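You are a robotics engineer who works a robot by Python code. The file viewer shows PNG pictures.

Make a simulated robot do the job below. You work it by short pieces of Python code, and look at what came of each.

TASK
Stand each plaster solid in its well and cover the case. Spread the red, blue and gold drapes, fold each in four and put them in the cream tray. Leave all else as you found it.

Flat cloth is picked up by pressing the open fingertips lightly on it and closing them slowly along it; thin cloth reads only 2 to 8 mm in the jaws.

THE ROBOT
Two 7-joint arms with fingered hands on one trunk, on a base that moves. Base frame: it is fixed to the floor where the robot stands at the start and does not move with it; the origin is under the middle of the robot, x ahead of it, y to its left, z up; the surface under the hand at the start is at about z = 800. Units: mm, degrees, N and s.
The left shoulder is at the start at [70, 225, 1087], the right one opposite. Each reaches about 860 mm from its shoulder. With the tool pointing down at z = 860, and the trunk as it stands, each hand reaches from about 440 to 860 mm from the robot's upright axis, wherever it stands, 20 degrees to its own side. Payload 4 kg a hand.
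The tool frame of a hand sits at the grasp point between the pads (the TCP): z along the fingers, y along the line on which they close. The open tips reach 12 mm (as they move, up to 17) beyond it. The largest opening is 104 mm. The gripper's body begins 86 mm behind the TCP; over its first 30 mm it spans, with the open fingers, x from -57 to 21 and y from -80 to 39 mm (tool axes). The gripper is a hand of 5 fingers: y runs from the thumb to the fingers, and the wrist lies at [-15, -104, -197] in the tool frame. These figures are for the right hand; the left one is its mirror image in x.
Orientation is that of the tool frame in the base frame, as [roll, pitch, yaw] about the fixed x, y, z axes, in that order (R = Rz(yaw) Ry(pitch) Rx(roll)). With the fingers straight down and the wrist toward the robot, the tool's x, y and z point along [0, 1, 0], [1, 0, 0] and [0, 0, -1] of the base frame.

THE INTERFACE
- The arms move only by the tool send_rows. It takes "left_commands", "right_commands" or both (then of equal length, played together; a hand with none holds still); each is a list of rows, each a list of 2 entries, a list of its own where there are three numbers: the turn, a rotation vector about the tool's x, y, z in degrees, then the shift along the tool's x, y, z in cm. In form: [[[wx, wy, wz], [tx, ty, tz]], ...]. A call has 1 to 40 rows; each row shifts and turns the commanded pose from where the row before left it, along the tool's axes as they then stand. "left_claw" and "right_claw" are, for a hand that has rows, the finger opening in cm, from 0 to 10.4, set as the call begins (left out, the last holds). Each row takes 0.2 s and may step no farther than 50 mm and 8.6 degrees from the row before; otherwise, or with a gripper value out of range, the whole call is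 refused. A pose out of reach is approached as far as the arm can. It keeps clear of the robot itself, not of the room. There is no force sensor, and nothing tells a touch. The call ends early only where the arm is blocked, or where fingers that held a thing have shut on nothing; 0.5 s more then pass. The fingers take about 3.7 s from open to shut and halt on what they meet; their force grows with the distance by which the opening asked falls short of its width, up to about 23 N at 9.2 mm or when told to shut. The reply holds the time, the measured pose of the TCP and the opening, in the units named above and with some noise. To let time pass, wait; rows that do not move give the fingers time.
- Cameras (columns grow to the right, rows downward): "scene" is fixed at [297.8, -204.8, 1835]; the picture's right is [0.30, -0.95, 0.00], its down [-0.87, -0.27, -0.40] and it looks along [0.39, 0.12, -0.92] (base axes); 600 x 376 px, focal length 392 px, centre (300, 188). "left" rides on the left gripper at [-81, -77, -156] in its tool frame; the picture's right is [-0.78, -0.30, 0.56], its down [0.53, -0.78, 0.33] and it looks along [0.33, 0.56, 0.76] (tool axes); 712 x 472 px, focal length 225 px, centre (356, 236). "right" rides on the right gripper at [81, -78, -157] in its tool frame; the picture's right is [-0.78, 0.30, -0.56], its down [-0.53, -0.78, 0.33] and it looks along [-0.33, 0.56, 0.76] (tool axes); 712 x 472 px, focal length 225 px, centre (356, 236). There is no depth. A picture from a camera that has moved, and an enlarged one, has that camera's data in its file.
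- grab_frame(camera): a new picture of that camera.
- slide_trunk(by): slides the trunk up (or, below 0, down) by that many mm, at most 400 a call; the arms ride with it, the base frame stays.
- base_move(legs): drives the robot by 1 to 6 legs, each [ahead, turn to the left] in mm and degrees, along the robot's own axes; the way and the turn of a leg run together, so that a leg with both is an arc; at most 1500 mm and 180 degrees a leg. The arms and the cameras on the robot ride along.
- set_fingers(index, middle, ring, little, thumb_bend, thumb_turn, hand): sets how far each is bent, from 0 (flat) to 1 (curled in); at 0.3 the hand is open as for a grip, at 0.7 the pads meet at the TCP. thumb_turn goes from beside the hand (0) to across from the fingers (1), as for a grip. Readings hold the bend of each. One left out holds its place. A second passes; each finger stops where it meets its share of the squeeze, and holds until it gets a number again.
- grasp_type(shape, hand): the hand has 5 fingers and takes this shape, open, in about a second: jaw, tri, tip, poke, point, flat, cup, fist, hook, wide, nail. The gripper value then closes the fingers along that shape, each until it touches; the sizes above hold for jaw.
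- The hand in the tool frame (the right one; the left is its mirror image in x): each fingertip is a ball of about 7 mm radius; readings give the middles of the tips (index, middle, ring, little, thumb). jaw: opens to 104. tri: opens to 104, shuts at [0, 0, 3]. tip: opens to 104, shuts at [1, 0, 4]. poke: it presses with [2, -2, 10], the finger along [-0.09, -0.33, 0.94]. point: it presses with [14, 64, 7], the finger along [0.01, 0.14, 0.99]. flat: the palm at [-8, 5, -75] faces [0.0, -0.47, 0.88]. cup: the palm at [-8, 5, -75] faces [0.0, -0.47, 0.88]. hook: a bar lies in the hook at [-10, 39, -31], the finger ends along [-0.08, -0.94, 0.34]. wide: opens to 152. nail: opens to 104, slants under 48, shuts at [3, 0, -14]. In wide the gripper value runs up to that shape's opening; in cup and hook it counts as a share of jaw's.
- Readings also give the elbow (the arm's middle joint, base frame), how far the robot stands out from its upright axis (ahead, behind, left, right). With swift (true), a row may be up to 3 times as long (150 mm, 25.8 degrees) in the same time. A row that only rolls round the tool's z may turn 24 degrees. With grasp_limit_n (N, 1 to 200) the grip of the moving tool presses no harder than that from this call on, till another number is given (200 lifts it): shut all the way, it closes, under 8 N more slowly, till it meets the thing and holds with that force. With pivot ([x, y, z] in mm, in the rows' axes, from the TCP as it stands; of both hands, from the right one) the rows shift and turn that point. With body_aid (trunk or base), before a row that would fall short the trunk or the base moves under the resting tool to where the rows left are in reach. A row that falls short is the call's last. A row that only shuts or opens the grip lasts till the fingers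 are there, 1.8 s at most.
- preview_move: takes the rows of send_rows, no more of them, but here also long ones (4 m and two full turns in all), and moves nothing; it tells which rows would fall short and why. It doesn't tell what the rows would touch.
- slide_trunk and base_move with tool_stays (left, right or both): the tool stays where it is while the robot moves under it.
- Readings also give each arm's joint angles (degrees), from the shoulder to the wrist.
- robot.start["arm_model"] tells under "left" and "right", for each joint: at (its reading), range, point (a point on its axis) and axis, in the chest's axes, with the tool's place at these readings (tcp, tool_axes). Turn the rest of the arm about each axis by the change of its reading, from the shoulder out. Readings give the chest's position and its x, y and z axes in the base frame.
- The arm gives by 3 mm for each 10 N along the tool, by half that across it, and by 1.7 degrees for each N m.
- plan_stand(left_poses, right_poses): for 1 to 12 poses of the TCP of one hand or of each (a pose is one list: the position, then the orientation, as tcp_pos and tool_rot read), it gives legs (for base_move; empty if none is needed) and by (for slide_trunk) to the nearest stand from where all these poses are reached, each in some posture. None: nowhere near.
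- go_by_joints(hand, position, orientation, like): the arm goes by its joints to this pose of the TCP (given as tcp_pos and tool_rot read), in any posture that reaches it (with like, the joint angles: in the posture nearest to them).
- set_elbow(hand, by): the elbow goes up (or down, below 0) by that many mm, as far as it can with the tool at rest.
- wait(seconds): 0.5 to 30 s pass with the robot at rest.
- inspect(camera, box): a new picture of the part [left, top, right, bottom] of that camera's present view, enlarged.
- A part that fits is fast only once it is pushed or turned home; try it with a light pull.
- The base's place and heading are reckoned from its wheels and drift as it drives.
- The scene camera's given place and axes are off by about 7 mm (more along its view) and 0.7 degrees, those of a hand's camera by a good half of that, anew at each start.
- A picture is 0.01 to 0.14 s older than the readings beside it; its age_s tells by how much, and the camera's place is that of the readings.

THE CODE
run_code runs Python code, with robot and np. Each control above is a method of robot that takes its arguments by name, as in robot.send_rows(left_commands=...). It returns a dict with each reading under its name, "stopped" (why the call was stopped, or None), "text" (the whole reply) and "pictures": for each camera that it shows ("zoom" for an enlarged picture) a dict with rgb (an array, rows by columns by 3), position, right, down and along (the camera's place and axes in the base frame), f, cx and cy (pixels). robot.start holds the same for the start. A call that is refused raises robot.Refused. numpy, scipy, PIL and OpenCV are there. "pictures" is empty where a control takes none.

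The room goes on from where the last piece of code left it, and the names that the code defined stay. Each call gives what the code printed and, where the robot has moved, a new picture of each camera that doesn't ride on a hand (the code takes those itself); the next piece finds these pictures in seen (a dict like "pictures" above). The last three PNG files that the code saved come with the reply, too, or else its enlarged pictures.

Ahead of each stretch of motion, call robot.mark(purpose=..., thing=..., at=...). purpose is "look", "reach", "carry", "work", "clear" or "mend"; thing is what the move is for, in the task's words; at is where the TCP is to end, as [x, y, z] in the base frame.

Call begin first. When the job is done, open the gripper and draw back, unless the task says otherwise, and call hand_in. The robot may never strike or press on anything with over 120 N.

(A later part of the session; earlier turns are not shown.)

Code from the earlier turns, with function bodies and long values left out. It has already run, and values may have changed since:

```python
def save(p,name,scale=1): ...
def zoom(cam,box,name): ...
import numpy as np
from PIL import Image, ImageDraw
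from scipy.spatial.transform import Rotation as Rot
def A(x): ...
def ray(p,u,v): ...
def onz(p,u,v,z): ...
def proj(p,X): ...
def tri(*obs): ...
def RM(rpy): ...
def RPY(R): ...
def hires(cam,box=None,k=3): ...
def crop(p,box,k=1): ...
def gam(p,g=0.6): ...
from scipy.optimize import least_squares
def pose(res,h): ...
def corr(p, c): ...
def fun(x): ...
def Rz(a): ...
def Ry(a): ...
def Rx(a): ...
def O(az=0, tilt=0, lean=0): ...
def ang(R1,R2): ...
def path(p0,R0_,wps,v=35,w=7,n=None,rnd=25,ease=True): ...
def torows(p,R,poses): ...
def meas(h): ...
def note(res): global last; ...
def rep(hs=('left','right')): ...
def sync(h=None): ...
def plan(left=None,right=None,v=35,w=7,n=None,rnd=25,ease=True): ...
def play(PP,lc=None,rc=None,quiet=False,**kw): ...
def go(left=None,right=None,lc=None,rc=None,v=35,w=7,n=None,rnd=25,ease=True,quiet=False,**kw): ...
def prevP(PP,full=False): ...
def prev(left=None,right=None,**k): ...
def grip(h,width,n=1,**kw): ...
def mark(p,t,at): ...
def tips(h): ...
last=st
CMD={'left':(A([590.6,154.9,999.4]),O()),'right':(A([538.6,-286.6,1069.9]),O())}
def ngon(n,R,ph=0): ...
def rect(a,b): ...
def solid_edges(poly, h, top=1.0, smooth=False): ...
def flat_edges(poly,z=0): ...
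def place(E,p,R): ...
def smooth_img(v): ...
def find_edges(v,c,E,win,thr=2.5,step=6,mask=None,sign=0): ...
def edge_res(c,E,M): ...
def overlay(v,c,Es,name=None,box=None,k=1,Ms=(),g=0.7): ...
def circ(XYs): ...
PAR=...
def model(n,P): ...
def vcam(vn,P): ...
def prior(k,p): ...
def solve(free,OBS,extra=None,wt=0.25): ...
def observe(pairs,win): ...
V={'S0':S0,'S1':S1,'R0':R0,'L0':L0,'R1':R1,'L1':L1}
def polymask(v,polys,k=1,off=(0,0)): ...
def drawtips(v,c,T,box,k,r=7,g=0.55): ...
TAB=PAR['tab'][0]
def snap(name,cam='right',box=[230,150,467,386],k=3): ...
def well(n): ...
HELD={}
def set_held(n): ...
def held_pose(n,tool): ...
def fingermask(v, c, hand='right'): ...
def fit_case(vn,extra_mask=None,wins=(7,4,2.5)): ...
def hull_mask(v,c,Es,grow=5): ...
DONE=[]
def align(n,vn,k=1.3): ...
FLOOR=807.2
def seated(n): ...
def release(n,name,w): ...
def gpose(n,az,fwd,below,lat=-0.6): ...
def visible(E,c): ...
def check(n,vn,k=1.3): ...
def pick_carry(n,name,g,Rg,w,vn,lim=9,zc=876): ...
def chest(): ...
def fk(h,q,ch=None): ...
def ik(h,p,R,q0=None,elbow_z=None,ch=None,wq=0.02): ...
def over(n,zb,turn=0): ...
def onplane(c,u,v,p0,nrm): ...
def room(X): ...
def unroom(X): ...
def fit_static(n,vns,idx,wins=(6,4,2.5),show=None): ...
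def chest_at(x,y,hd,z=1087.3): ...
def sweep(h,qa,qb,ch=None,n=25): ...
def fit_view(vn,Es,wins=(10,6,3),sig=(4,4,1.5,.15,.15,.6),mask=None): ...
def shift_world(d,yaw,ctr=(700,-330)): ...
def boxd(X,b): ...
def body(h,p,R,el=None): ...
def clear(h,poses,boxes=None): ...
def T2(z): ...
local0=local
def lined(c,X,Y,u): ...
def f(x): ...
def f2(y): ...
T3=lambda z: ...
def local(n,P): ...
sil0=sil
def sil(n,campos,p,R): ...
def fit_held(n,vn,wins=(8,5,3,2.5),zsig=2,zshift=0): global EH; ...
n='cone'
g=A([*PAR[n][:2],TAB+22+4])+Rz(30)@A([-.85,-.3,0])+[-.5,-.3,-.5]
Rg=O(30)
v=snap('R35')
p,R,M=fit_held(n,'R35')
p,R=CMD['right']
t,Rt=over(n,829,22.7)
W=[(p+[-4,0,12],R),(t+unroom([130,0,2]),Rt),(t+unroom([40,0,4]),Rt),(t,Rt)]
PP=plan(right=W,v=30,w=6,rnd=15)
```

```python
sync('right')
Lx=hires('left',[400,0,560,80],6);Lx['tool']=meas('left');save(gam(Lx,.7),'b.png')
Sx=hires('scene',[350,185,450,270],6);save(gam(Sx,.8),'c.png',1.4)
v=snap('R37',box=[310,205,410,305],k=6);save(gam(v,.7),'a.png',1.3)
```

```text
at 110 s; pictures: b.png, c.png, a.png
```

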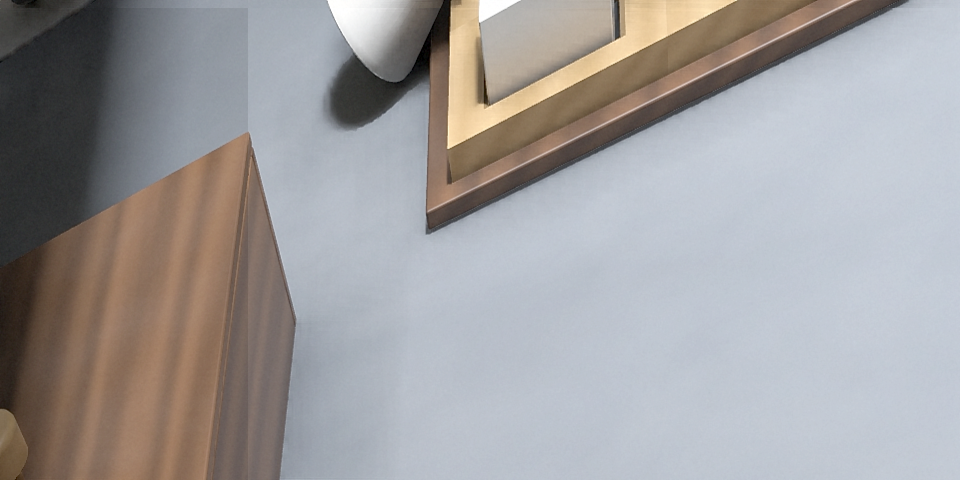

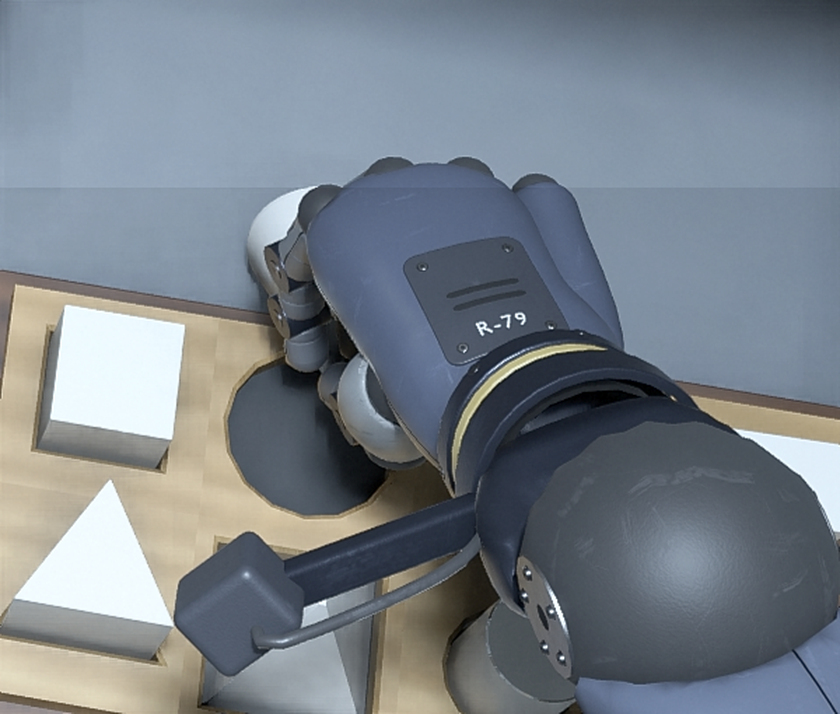

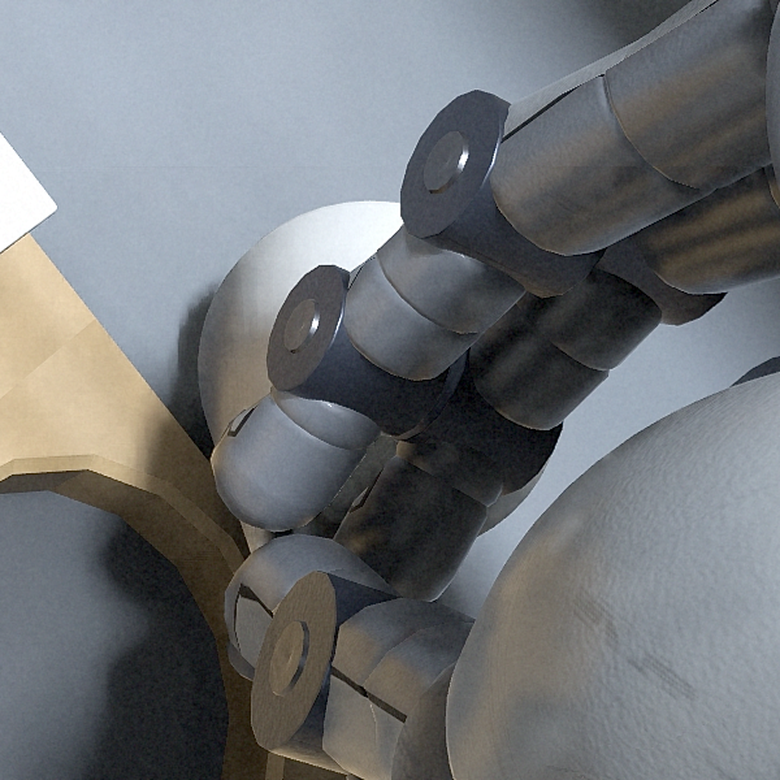

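```python
from scipy.spatial import ConvexHull
def cone_pts(x):
    R=Rot.from_rotvec(np.radians([x[3],x[4],0])).as_matrix();po=ngon(72,26)
    L=np.r_[np.c_[po,np.zeros(72)],np.c_[po,np.full(72,3)],np.c_[po[::8]*.04,np.full(9,60.4)]];return L@R.T+x[:3],R
def hull_d(c,X,U):
    h=ConvexHull(proj(c,X));return (A(U)@h.equations[:,:2].T+h.equations[:,2]).max(1)
cS=corr(Sx,PAR['scene']);cS['position']=cS['position']+[1.7,.3,0]
ob=[(vcam('R37',PAR),A([(400,201),(340,204),(280,227),(235,265),(205,320),(198,370),(212,445),(540,485),(490,530)])/1.3),
    (cS,A([(305,187),(280,194),(258,215),(247,245),(250,270)])/1.4),
    (corr(Lx,PAR['left']),A([(329,3),(345,45),(370,72),(395,82),(408,72),(425,40),(442,0)]))]
for x0 in ([715,-325,815,0,-40],[710,-320,820,0,-70],[715,-325,810,0,-20]):
    so=least_squares(lambda x:np.concatenate([hull_d(c,cone_pts(x)[0],U) for c,U in ob]),x0,loss='soft_l1');X,R=cone_pts(so.x)
    print(so.x,'cost',so.cost.round(1),'axis',R[:,2].round(2).tolist(),'tip',so.x[:3]+60.4*R[:,2],'lowest',X[X[:,2].argmin()])
print(tips('right'));print('case far edge U',room([*PAR['case'][:2],0])[0]+66.6,'cone',room(so.x[:3]))
```

```text
[ 714.9 -322.2  823.2    7.3  -65. ] cost 11.9 axis [-0.9, -0.1, 0.42] tip [ 660.3 -328.3  848.4] lowest [ 704.1 -322.8  799.6]
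[ 714.9 -322.2  823.2    7.3  -65. ] cost 11.9 axis [-0.9, -0.1, 0.42] tip [ 660.3 -328.3  848.4] lowest [ 704.1 -322.8  799.6]
[ 714.9 -322.2  823.2    7.3  -65. ] cost 11.9 axis [-0.9, -0.1, 0.42] tip [ 660.3 -328.3  848.4] lowest [ 704.1 -322.8  799.6]
[[ 666.5 -319.9  854.1]
 [ 673.8 -334.4  856.1]
 [ 665.7 -354.7  919.7]
 [ 670.6 -366.3  926.2]
 [ 657.5 -334.1  856.3]]
case far edge U 640.1771049712673 cone [ 667.8 -411.   823.2]
at 110 s; pictures: none, as the robot has not moved
```

```python
mark('mend','plaster cone',[730,-320,850])
p,R=CMD['right'];Rm=O(30,10);th=A([0,-47,2.5])
def TH(x,y,z): return (A([x,y,z])-Rm@th,Rm)
go(right=[(p+[0,0,13],R)],n=2,quiet=True)
go(right=[TH(645,-330,866)],n=7,rc=80)
print(tips('right'))
v=snap('R38',box=[260,170,460,370],k=4);c=vcam('R38',PAR);save(gam(v,.7),'a.png')
X,Rc_=cone_pts(so.x);print(proj(c,so.x[:3]+60.4*Rc_[:,2]),proj(c,X[X[:,2].argmin()]))
```

```text
t 112.3 stopped: None
  right [ 685.1 -306.3  876.7] err [0.4 0.8 0.1] 0.1 w 79.8 elb [309.0, -549.0, 1068.0] q [67, 82, -72, 117, 80, -41, 8]
[[ 721.3 -274.4  880.9]
 [ 730.5 -291.3  880.8]
 [ 682.8 -336.4  929.6]
 [ 687.3 -347.7  936.3]
 [ 645.2 -330.5  865. ]]
[281.3 621.4] [279.6 538.1]
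at 112 s; pictures: scene, a.png
```

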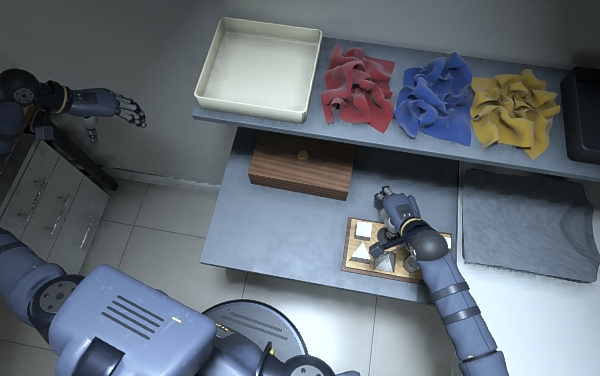

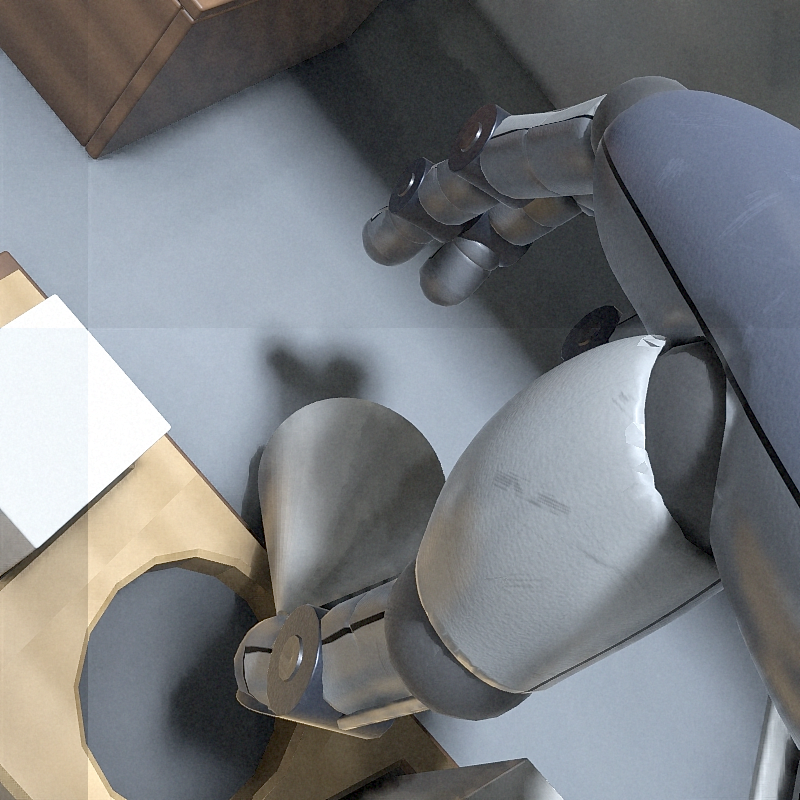

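```python
go(right=[TH(647,-330,841),TH(654,-329.2,841.5),TH(660,-328.5,847.5),TH(667,-327.7,853),TH(674,-327,857)],v=5,rnd=2)
v=snap('R39',box=[260,170,460,370],k=4);save(gam(v,.7),'a.png')
```

```text
t 115.3 stopped: None
  right [ 713.4 -303.8  867.7] err [-0.3  0.3  0.1] 0.1 w 79.8 elb [334.0, -542.0, 1056.0] q [66, 77, -71, 112, 79, -41, 6]
at 115 s; pictures: scene, a.png
```

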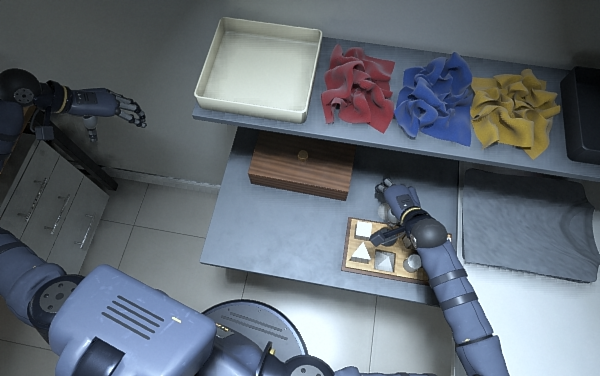

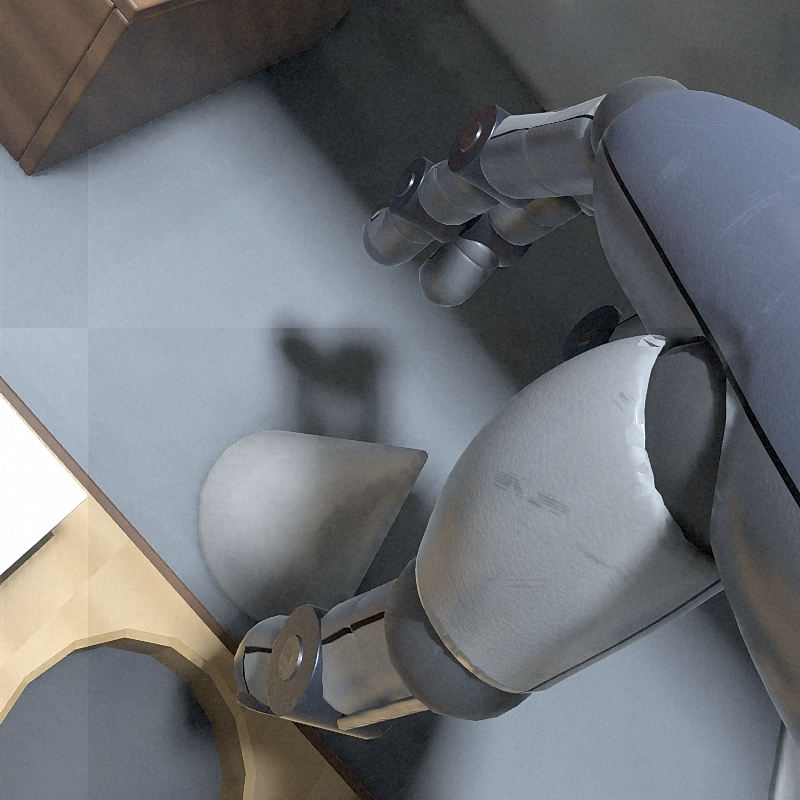

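```python
c=vcam('R39',PAR);X=onz(c,424,454,TAB+60.4);print(X);PAR['cone'][:2]=X[:2]
V['R39']['tips']=tips('right');fit_static('cone',['R39'],[0,1],wins=(6,4,2.5))
n='cone';az=25;g=A([*PAR[n][:2],TAB+19.5+3.6])+Rz(az)@A([-.5,-.3,0])+[-.3,-.3,-.5];Rg=O(az);mark('mend','plaster cone',g)
go(right=[(g+[-3,0,36],O(az,2)),(g,Rg)],v=10,rnd=10,rc=56)
grip('right',0,grasp_limit_n=16);grip('right',0,n=2)
set_held(n);snap('R40');print(fit_held(n,'R40',zsig=.3)[0])
p,R=CMD['right']
go(right=[(p+[0,0,7],R)],n=3);print(last['right_fingertips'])
va=snap('R41',box=[290,215,400,325],k=6)
note(robot.wait(seconds=1.0));rep(['right']);print(last['right_fingertips'])
vb=snap('R42',box=[290,215,400,325],k=6)
ims=[overlay(v,vcam(k,PAR),[place(np.concatenate([local(n,PAR),sil(n,vcam(k,PAR)['position'],*held_pose(n,v['tool']))]),*held_pose(n,v['tool']))],box=[0,0,660,660]) for v,k in((va,'R41'),(vb,'R42'))]
Image.fromarray(np.hstack(ims)).save('a.png')
```

```text
[ 729.9 -317.5  859.6]
cone [730.0, -317.69, 26.05, 60.36] {'R39': 54}
t 117.2 stopped: None
  right [ 729.  -317.8  821.5] err [-0.4  0.7 -0.3] 0.1 w 55.8 elb [370.0, -528.0, 1039.0] q [66, 70, -73, 104, 74, -50, 11]
t 118.9 stopped: None
  right [ 729.1 -317.9  822.9] err [-0.3  0.6  1.1] 0.4 w 31.4 elb [370.0, -528.0, 1040.0] q [66, 70, -73, 104, 74, -50, 11]
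  tips [[9.4, 20.7, 3.9], [-9.1, 22.9, 3.6], [-24.6, -7.3, -60.8], [-36.2, -7.2, -65.5], [-0.3, -25.6, 3.1]]
t 119.6 stopped: None
  right [ 729.1 -317.9  822.8] err [-0.3  0.6  1. ] 0.4 w 31.2 elb [370.0, -528.0, 1040.0] q [66, 70, -73, 104, 74, -50, 11]
  tips [[9.4, 20.7, 3.9], [-8.3, 22.5, 4.0], [-24.8, -6.5, -62.9], [-37.0, -5.8, -70.6], [-0.3, -25.6, 3.1]]
held shift [ 0.2 -1.2 -0.2  1.3  0.8  0.6] n 37 res 0.22
[ 729.9 -318.3  799. ]
t 120.6 stopped: None
  right [ 728.9 -317.6  829.3] err [-0.5  0.9  0.5] 0.3 w 29.3 elb [370.0, -528.0, 1041.0] q [67, 70, -72, 104, 75, -51, 11]
[[8.7, 20.1, 3.0], [-9.2, 21.1, 3.0], [-24.6, -4.9, -65.2], [-37.5, -4.8, -70.1], [0.2, -21.6, 2.6]]
t 121.6 stopped: None
  right [ 728.9 -317.4  829.5] err [-0.5  1.1  0.7] 0.3 w 28.8 elb [370.0, -528.0, 1041.0] q [67, 70, -72, 104, 75, -51, 11]
[[8.7, 20.1, 3.0], [-9.2, 21.1, 3.0], [-25.3, -4.0, -64.4], [-37.5, -4.8, -70.1], [0.2, -21.6, 2.6]]
at 122 s; pictures: scene, a.png
```

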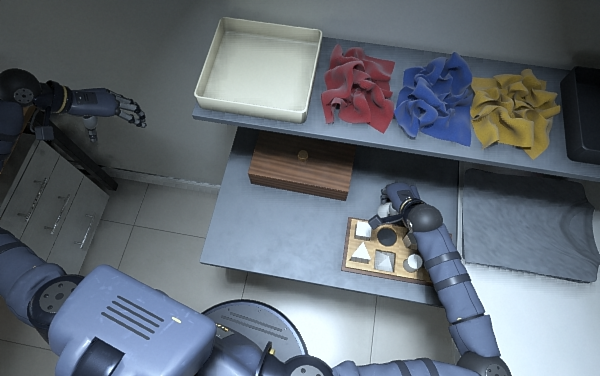

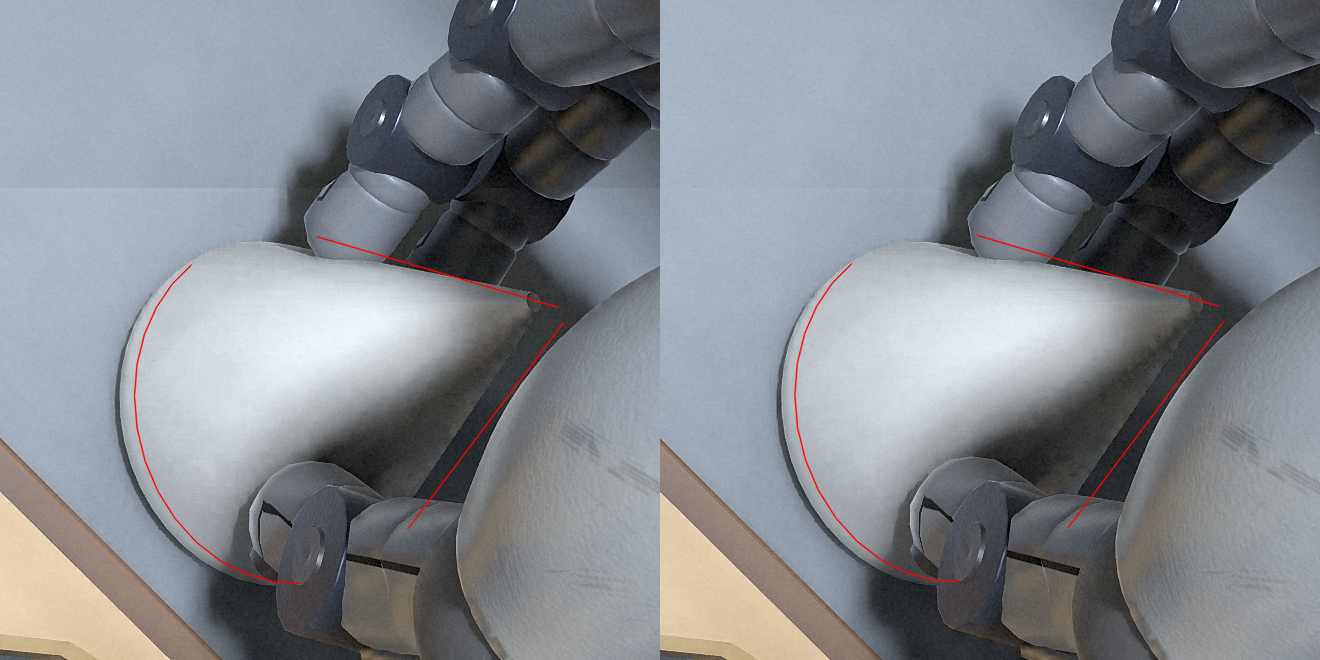

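```python
p,R,M=fit_held(n,'R42',wins=(14,10,6,4),zsig=1.0,zshift=-5);print(p,RPY(R))
p,R=CMD['right']
go(right=[(p+[0,0,6],R)],n=3);print(last['right_fingertips'])
va=snap('R43',box=[290,215,400,325],k=6)
ims=[overlay(v,vcam(k,PAR),[place(np.concatenate([local(n,PAR),sil(n,vcam(k,PAR)['position'],*held_pose(n,v['tool']))]),*held_pose(n,v['tool']))],box=[0,0,660,660]) for v,k in((vb,'R42'),(va,'R43'))]
Image.fromarray(np.hstack(ims)).save('a.png')
```

```text
held shift [ 1.2  0.8  0.  -1.7  3.3 -0.8] n 76 res 0.23
[ 729.2 -317.9  800.8] [-0.4  4.1 -0.2]
t 122.7 stopped: None
  right [ 729.5 -318.1  836.4] err [0.1 0.4 1.6] 0.4 w 24.0 elb [370.0, -529.0, 1043.0] q [67, 70, -72, 104, 75, -52, 10]
[[7.0, 15.5, 3.9], [-8.9, 18.0, 3.8], [-25.3, -4.0, -64.4], [-37.5, -4.8, -70.1], [0.8, -16.6, 1.6]]
at 123 s; pictures: scene, a.png
```

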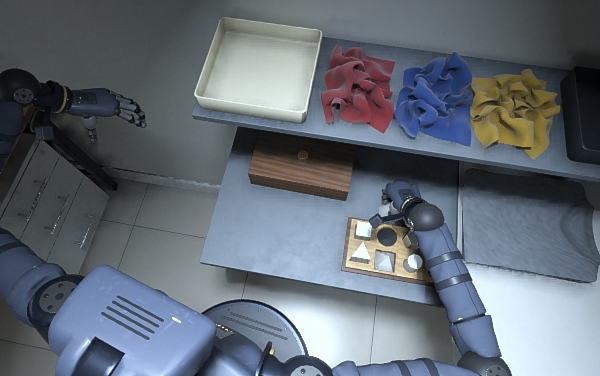

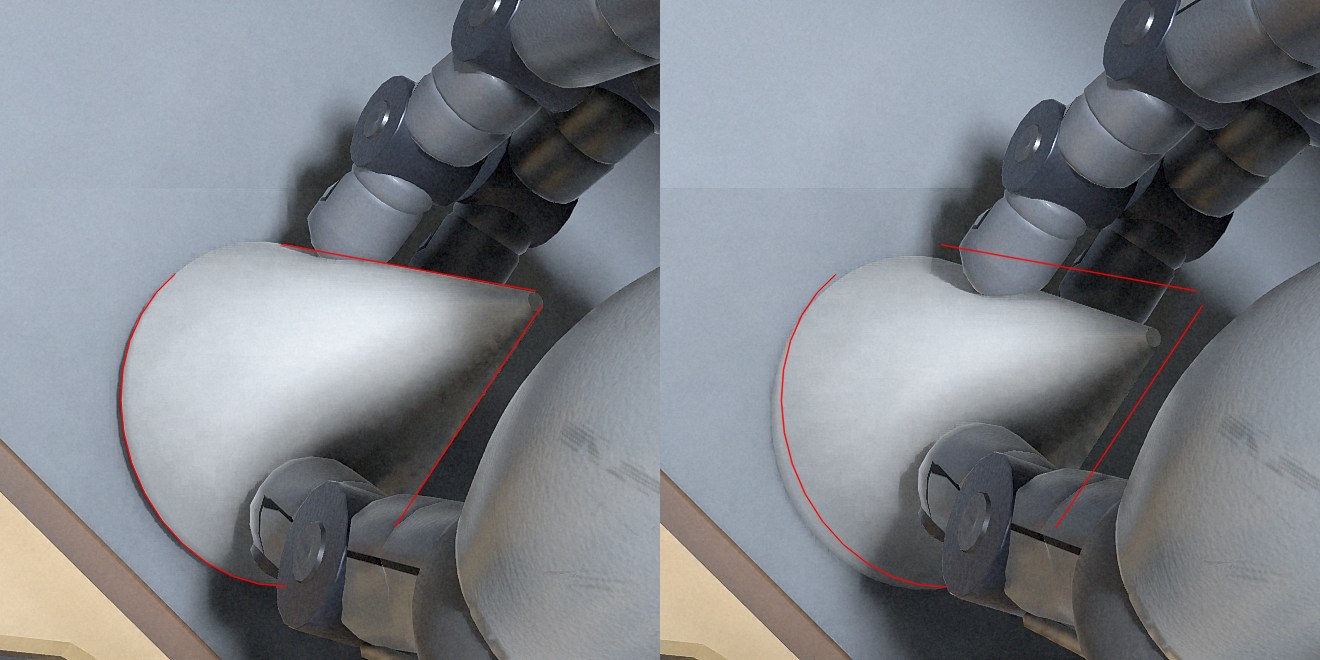

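```python
def tl(vn,u,xx,cr=None):
    c=vcam(vn,PAR)
    if cr: c=crop(c,*cr)
    tp,tR=V[vn]['tool'];return tR.T@(onplane(c,*u,tp+tR@A([xx,0,0]),tR[:,0])-tp),(V[vn]['tips']-tp)@tR
for vn,dip,ip,cr in [('R39',(408,182),(291,657),None),('R5',(421,188),(336,615),([100,100,600,600],1.5)),('R42',(373,118),(313,543),None),('R43',(372,140),(313,513),None)]:
    d,T=tl(vn,dip,18,cr);t,_=tl(vn,ip,10,cr)
    print(vn,'index tip',T[0],'DIP',d,'angle',np.degrees(np.arctan2(d[1]-T[0][1],T[0][2]-d[2])).round(),'| thumb tip',T[4],'IP',t,'angle',np.degrees(np.arctan2(T[4][1]-t[1],T[4][2]-t[2])).round())
v=snap('R44',box=[320,235,380,315],k=6);save(gam(v,.8),'a.png',2.2)
```

```text
R39 index tip [ 9.4 47.3  4.2] DIP [ 18.   47.3 -15.4] angle 0.0 | thumb tip [ -0.9 -48.    3.3] IP [ 10.  -50.2 -20.5] angle 5.0
R5 index tip [ 8.7 31.7  3.9] DIP [ 18.   38.4 -11.6] angle 23.0 | thumb tip [  0.  -33.4   3.8] IP [ 10.  -41.  -20.5] angle 17.0
R42 index tip [ 8.7 20.1  3. ] DIP [18.  28.4 -9.9] angle 33.0 | thumb tip [  0.2 -21.6   2.6] IP [ 10.  -31.3 -19.5] angle 24.0
R43 index tip [ 7.  15.5  3.9] DIP [ 18.   23.6 -12.2] angle 27.0 | thumb tip [  0.8 -16.6   1.6] IP [ 10.  -27.4 -16.8] angle 30.0
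at 123 s; pictures: a.png
```

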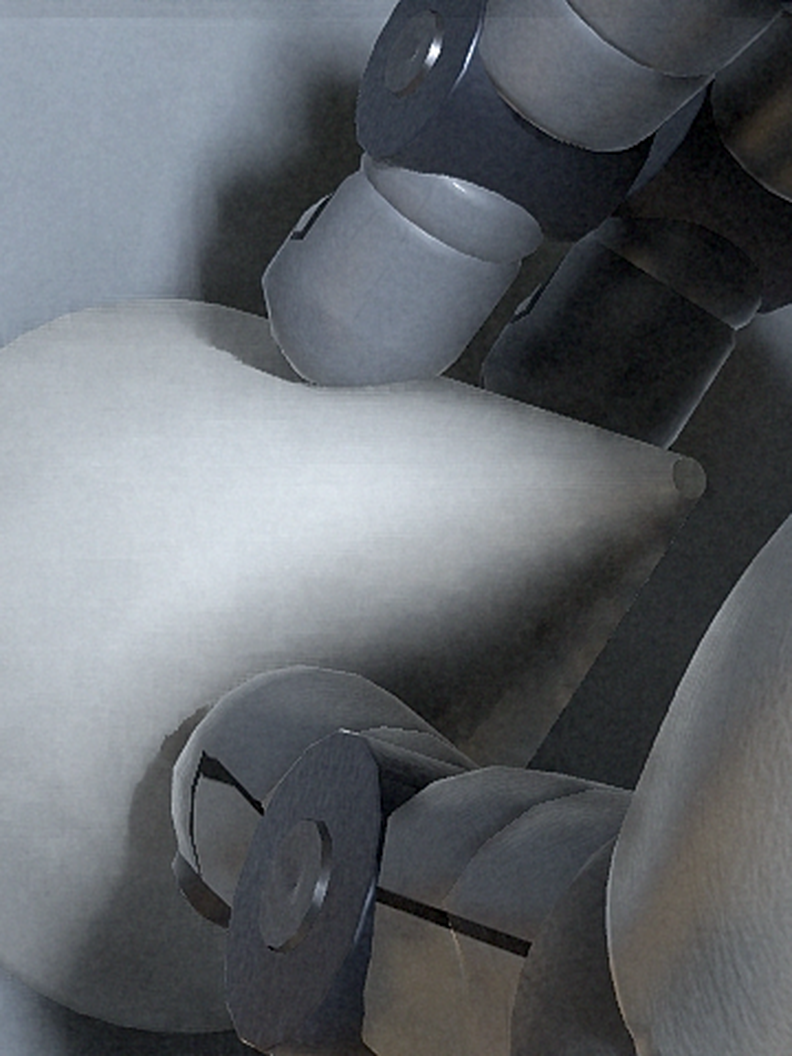

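```python
note(robot.set_fingers(index=0.435,middle=0.435,thumb_bend=0.61,hand='right'));print(last['right_fingertips'],last['right_bend'],last['t'])
v=snap('R45',box=[290,205,400,325],k=6);fit_static('cone',['R45'],[0,1],wins=(10,6,3),show='R45')
```

```text
[[6.4, 41.1, 4.4], [-10.6, 40.8, 4.1], [-25.3, -4.0, -64.4], [-36.5, -4.5, -71.4], [-0.2, -20.0, 3.9]] [0.44, 0.44, 1.0, 1.0, 0.61, 1.0] 124.0
cone [730.7, -317.34, 26.05, 60.36] {'R45': 32}
at 124 s; pictures: scene, a.png
```

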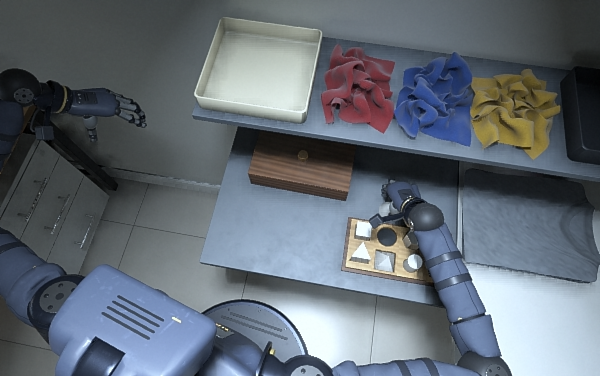

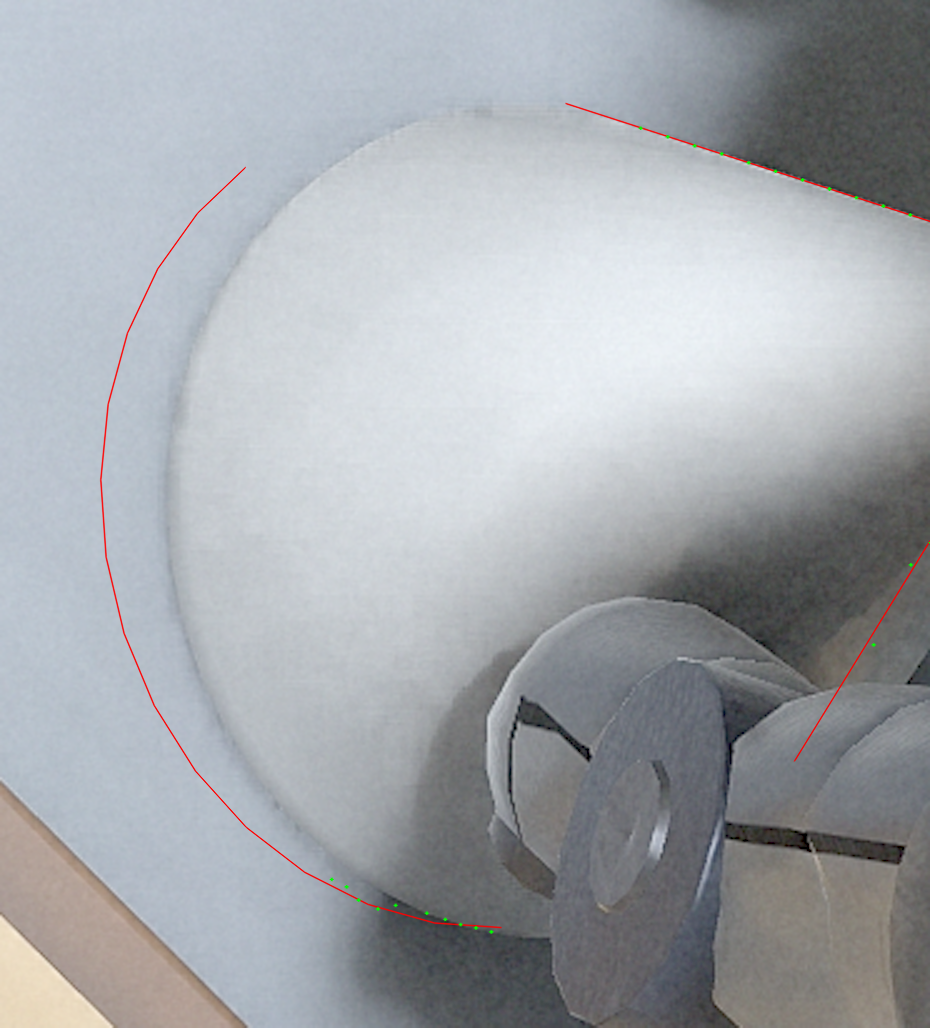

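```python
PAR['cone'][:2]+=[2.3,-3];fit_static('cone',['R45'],[0,1],wins=(12,6,3))
az=32;Rg=O(az)
g=A([*PAR[n][:2],TAB+20+4.2])+Rz(az)@A([-15.2,1.6,0])+[.3,-.6,0];mark('mend','plaster cone',g)
go(right=[(g+[0,0,10],Rg),(g,Rg)],v=7,rnd=4,grasp_limit_n=8)
print(tips('right')[[0,1,4]]-[*PAR[n][:2],TAB])
note(robot.set_fingers(index=0.49,middle=0.49,thumb_bend=0.85,hand='right'));print(last['right_fingertips'],last['right_bend'],last['t'])
note(robot.wait(seconds=0.5));rep(['right']);print(last['right_fingertips'])
set_held(n);vb=snap('R46',box=[290,195,410,315],k=6);p,R,M=fit_held(n,'R46',wins=(12,8,5,3),zsig=.3);print(p,RPY(R))
p,R=CMD['right']
go(right=[(p+[0,0,7],R)],n=3);print(last['right_fingertips'])
va=snap('R47',box=[290,195,410,315],k=6)
ims=[overlay(v,vcam(k,PAR),[place(np.concatenate([local(n,PAR),sil(n,vcam(k,PAR)['position'],*held_pose(n,v['tool']))]),*held_pose(n,v['tool']))],box=[0,0,720,720],k=.9) for v,k in((vb,'R46'),(va,'R47'))]
Image.fromarray(np.hstack(ims)).save('a.png')
```

```text
cone [733.17, -320.4, 26.05, 60.36] {'R45': 78}
t 125.4 stopped: None
  right [ 719.9 -327.2  823.2] err [ 0.2  0.5 -0.2] 0.1 w 47.4 elb [361.0, -531.9, 1042.0] q [65, 71, -72, 102, 83, -49, -3]
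[[ 19.3  21.2  19. ]
 [ 26.9   5.9  19.9]
 [-30.1 -17.6  20. ]]
[[6.4, 37.7, 4.2], [-11.2, 37.1, 4.0], [-25.3, -4.0, -64.4], [-36.5, -4.5, -71.4], [1.2, -8.9, 1.4]] [0.46, 0.47, 1.0, 1.0, 0.64, 1.0] 126.6
t 127.1 stopped: None
  right [ 719.8 -327.1  823.7] err [0.1 0.6 0.3] 0.2 w 32.3 elb [360.0, -532.0, 1042.0] q [65, 71, -72, 102, 83, -49, -3]
[[4.3, 38.6, 4.3], [-11.2, 37.1, 4.0], [-25.3, -4.0, -64.4], [-36.5, -4.5, -71.4], [1.2, -8.9, 1.4]]
held shift [ 0.9 -0.2  0.4 -0.1  0.6  0.6] n 67 res 0.25
[ 733.8 -320.5  799.5] [-0.1  0.6  0.6]
t 128.1 stopped: None
  right [ 719.7 -327.3  830.5] err [-0.   0.4  0.1] 0.1 w 31.4 elb [360.0, -532.0, 1044.0] q [66, 72, -71, 102, 84, -50, -3]
[[4.3, 38.6, 4.3], [-11.2, 37.1, 4.0], [-25.3, -4.0, -64.4], [-36.5, -4.5, -71.4], [0.9, -8.3, 1.9]]
at 128 s; pictures: scene, a.png
```

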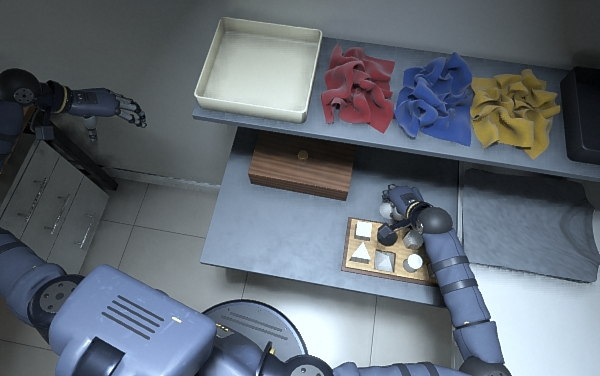

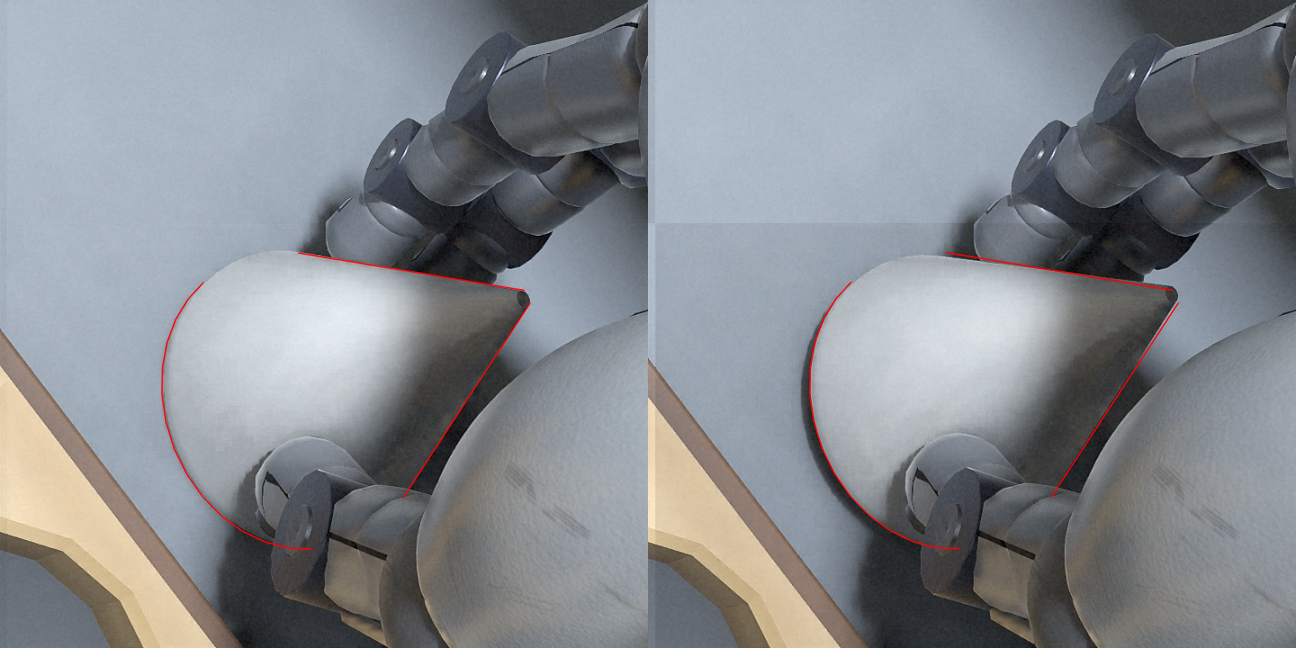

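```python
p,R,M=fit_held(n,'R47',wins=(6,4,3),zsig=1);print(p,RPY(R))
p,R=CMD['right'];t,Rt=over(n,825,az-7.33);mark('carry','plaster cone',over(n,FLOOR,az-7.33)[0])
W=[(p+[-5,0,23],R),(t+unroom([18,0,4]),Rt),(t,Rt)]
go(right=W,n=9,rnd=10);print(last['right_fingertips']);snap('R48');T_=align(n,'R48',1.3)
```

```text
held shift [ 0.8  0.2 -0.8 -0.7  1.3 -1. ] n 68 res 0.14
[ 733.9 -321.1  805.1] [-0.7  2.  -0.4]
t 130.2 stopped: None
  right [ 640.  -336.7  853.1] err [0.8 1.  3.3] 0.4 w 19.1 elb [279.0, -554.0, 1078.0] q [63, 87, -70, 119, 85, -45, 0]
[[6.0, 37.1, 3.7], [-11.0, 37.9, 4.3], [-25.3, -4.0, -64.4], [-36.5, -4.5, -71.4], [2.4, 4.8, -4.0]]
held shift [ 1.8 -0.2 -4.7 -0.5 -6.6  2.9] n 47 res 0.22
case shift [-0.76, -0.71, -0.01, 0.22] n 28 res 0.06
bottom [ 659.4 -329.8  825.5] well [ 653.5 -331.8] d [-5.97, -2.05] dyaw 0 tilt [-7.   0.4]
at 130 s; pictures: scene, a.png
```

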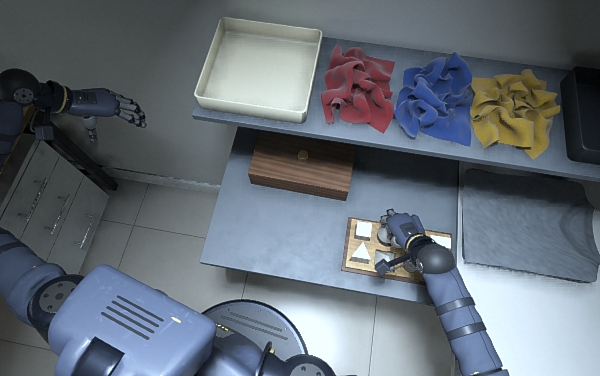

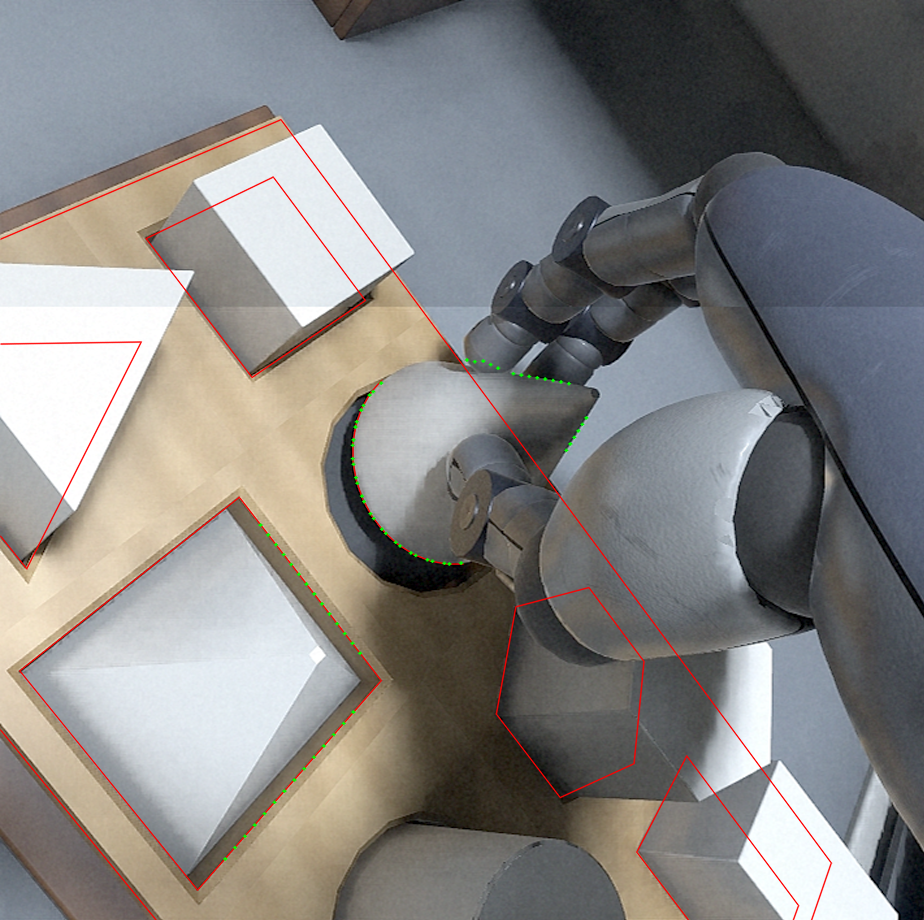

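```python
v=snap('R49',box=[305,225,405,315],k=6);save(gam(v,.7),'a.png',1.6)
Sx=hires('scene',[360,205,420,265],6);save(gam(Sx,.8),'c.png',2.5)
print(tips('right')[[0,1,4]])
```

```text
[[ 668.4 -311.9  850.9]
 [ 678.1 -325.9  850.6]
 [ 642.6 -332.2  857.3]]
at 130 s; pictures: a.png, c.png
```

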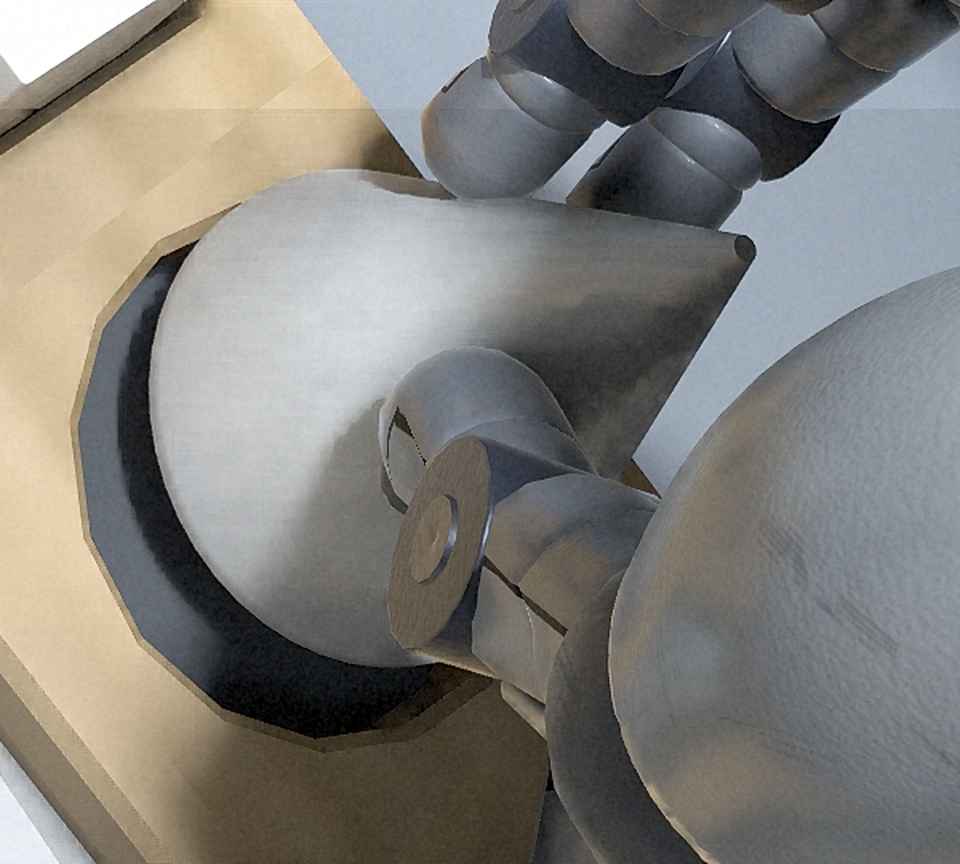

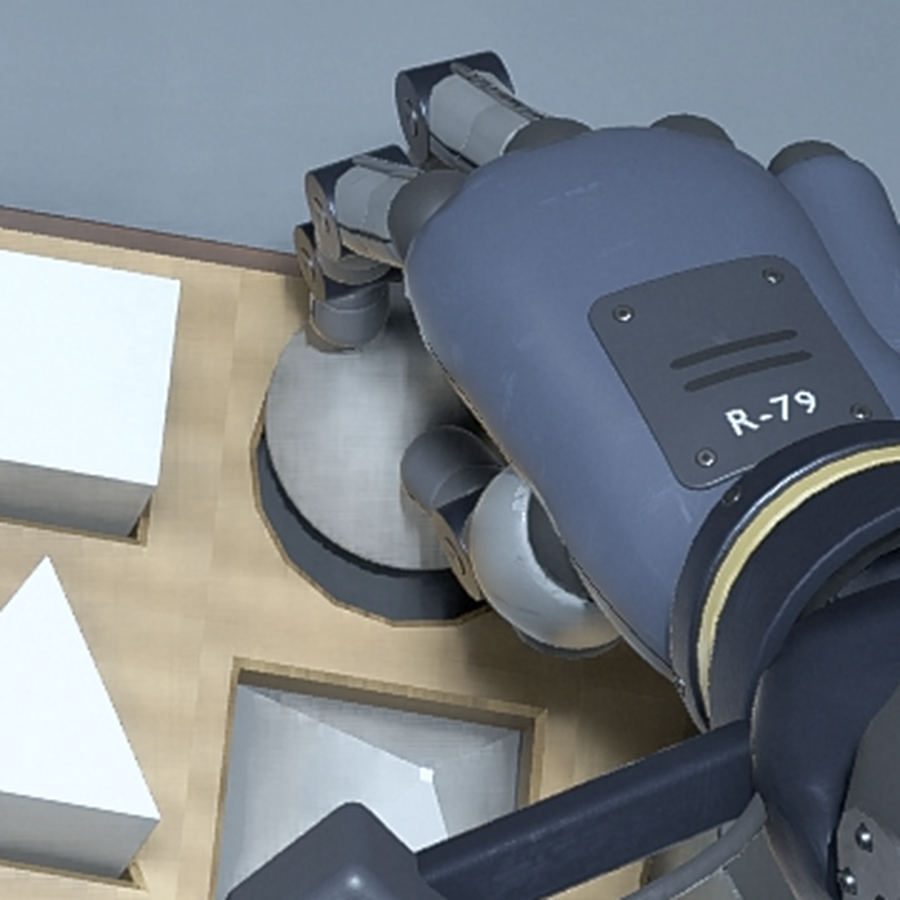

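```python
cS=corr(Sx,PAR['scene']);cS['position']=cS['position']+[1.2,0,0];cR=vcam('R49',PAR)
ob=[(cR,A([(330,169),(280,181),(240,204),(196,243),(165,300),(150,380),(160,470),(195,550),(260,620),(330,657),(400,667),(640,213),(720,232),(755,248),(700,345),(650,427)])/1.6),
    (cS,A([(303,328),(275,368),(265,415),(275,470),(305,522),(350,557),(400,571),(445,570)])/2.5)]
def f(x): return np.r_[np.concatenate([hull_d(c,cone_pts(x)[0],U) for c,U in ob]),proj(cR,x[:3]+60.4*cone_pts(x)[1][:,2])-A([744,247])/1.6]
so=least_squares(f,[661,-330,819,0,-7],loss='soft_l1');X,R=cone_pts(so.x)
print(so.x,'cost',so.cost.round(1),'axis',R[:,2].round(2).tolist(),'tip',so.x[:3]+60.4*R[:,2],'lowest',X[X[:,2].argmin()],'well',well('cone'))
```

```text
[ 661.1 -330.1  821.2   -0.1   -3.5] cost 17.9 axis [-0.06, 0.0, 1.0] tip [ 657.4 -330.   881.5] lowest [ 635.1 -330.1  819.6] well (array([ 654.4, -331.2]), np.float64(7.325080496717694))
at 130 s; pictures: none, as the robot has not moved
```

```python
p,R=CMD['right'];mark('carry','plaster cone',p+[-7.4,-1.7,-7])
go(right=[(p+[-7.4,-1.7,1.5],R),(p+[-7.4,-1.7,-6],R)],v=3,rnd=1);print(last['right_fingertips'])
v=snap('R50',box=[295,215,415,325],k=6);c=vcam('R50',PAR);q,a=well('cone');pp=A([q[0]-.7,q[1]-.6,FLOOR])
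overlay(v,c,[place(np.concatenate([local(n,PAR),sil(n,c['position'],pp,np.eye(3))]),pp,np.eye(3))],'a.png',box=[0,0,720,660],k=1.2);
```

```text
t 132.3 stopped: None
  right [ 630.4 -336.8  849.9] err [-1.4  2.6  6.1] 0.7 w 17.5 elb [271.0, -555.0, 1082.0] q [62, 89, -70, 121, 84, -43, 0]
[[6.3, 36.1, 3.8], [-10.1, 40.2, 3.5], [-25.3, -4.0, -64.4], [-36.5, -4.5, -71.4], [1.4, 5.6, -4.1]]
at 132 s; pictures: scene, a.png
```

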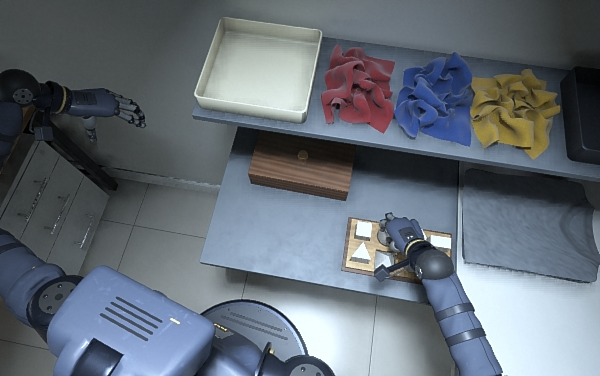

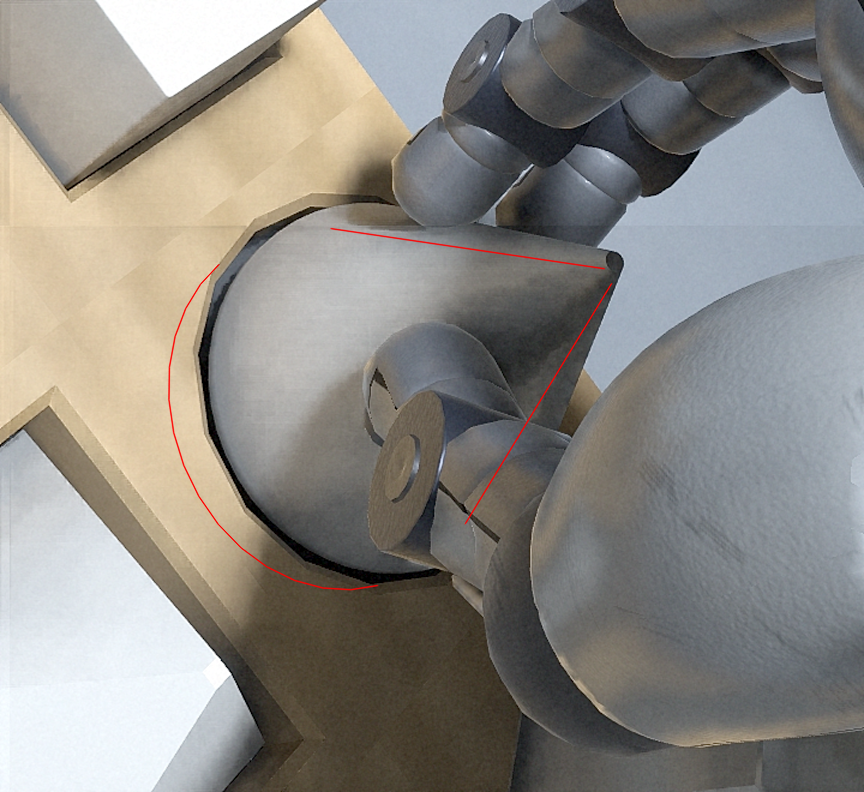

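```python
cR=vcam('R50',PAR)
Sx=hires('scene',[360,205,420,265],6);save(gam(Sx,.8),'c.png',2.5)
ob=[(cR,A([(370,203),(320,209),(270,238),(228,295),(209,370),(219,440),(255,505),(310,552),(375,573),(425,574),(500,226),(600,248),(624,262),(598,335),(566,420)])/1.2)]
def f(x): return np.r_[np.concatenate([hull_d(c,cone_pts(x)[0],U) for c,U in ob]),proj(cR,x[:3]+60.4*cone_pts(x)[1][:,2])-A([614,261])/1.2]
so=least_squares(f,[656,-331,817,-7,-7],loss='soft_l1');X,R=cone_pts(so.x)
print(so.x,'cost',so.cost.round(1),'axis',R[:,2].round(2).tolist(),'tip',so.x[:3]+60.4*R[:,2],'lowest',X[X[:,2].argmin()],'highest',X[X[:72,2].argmax()])
print(tips('right')[[0,1,4]])
```

```text
[ 655.3 -332.7  818.7   -3.1   -9.5] cost 4.2 axis [-0.16, 0.05, 0.98] tip [ 645.4 -329.5  878.1] lowest [ 631.2 -324.   814.2] highest [ 679.4 -341.5  823.1]
[[ 657.7 -312.2  847.8]
 [ 669.9 -323.9  848.5]
 [ 634.2 -332.7  854.3]]
at 132 s; pictures: c.png
```

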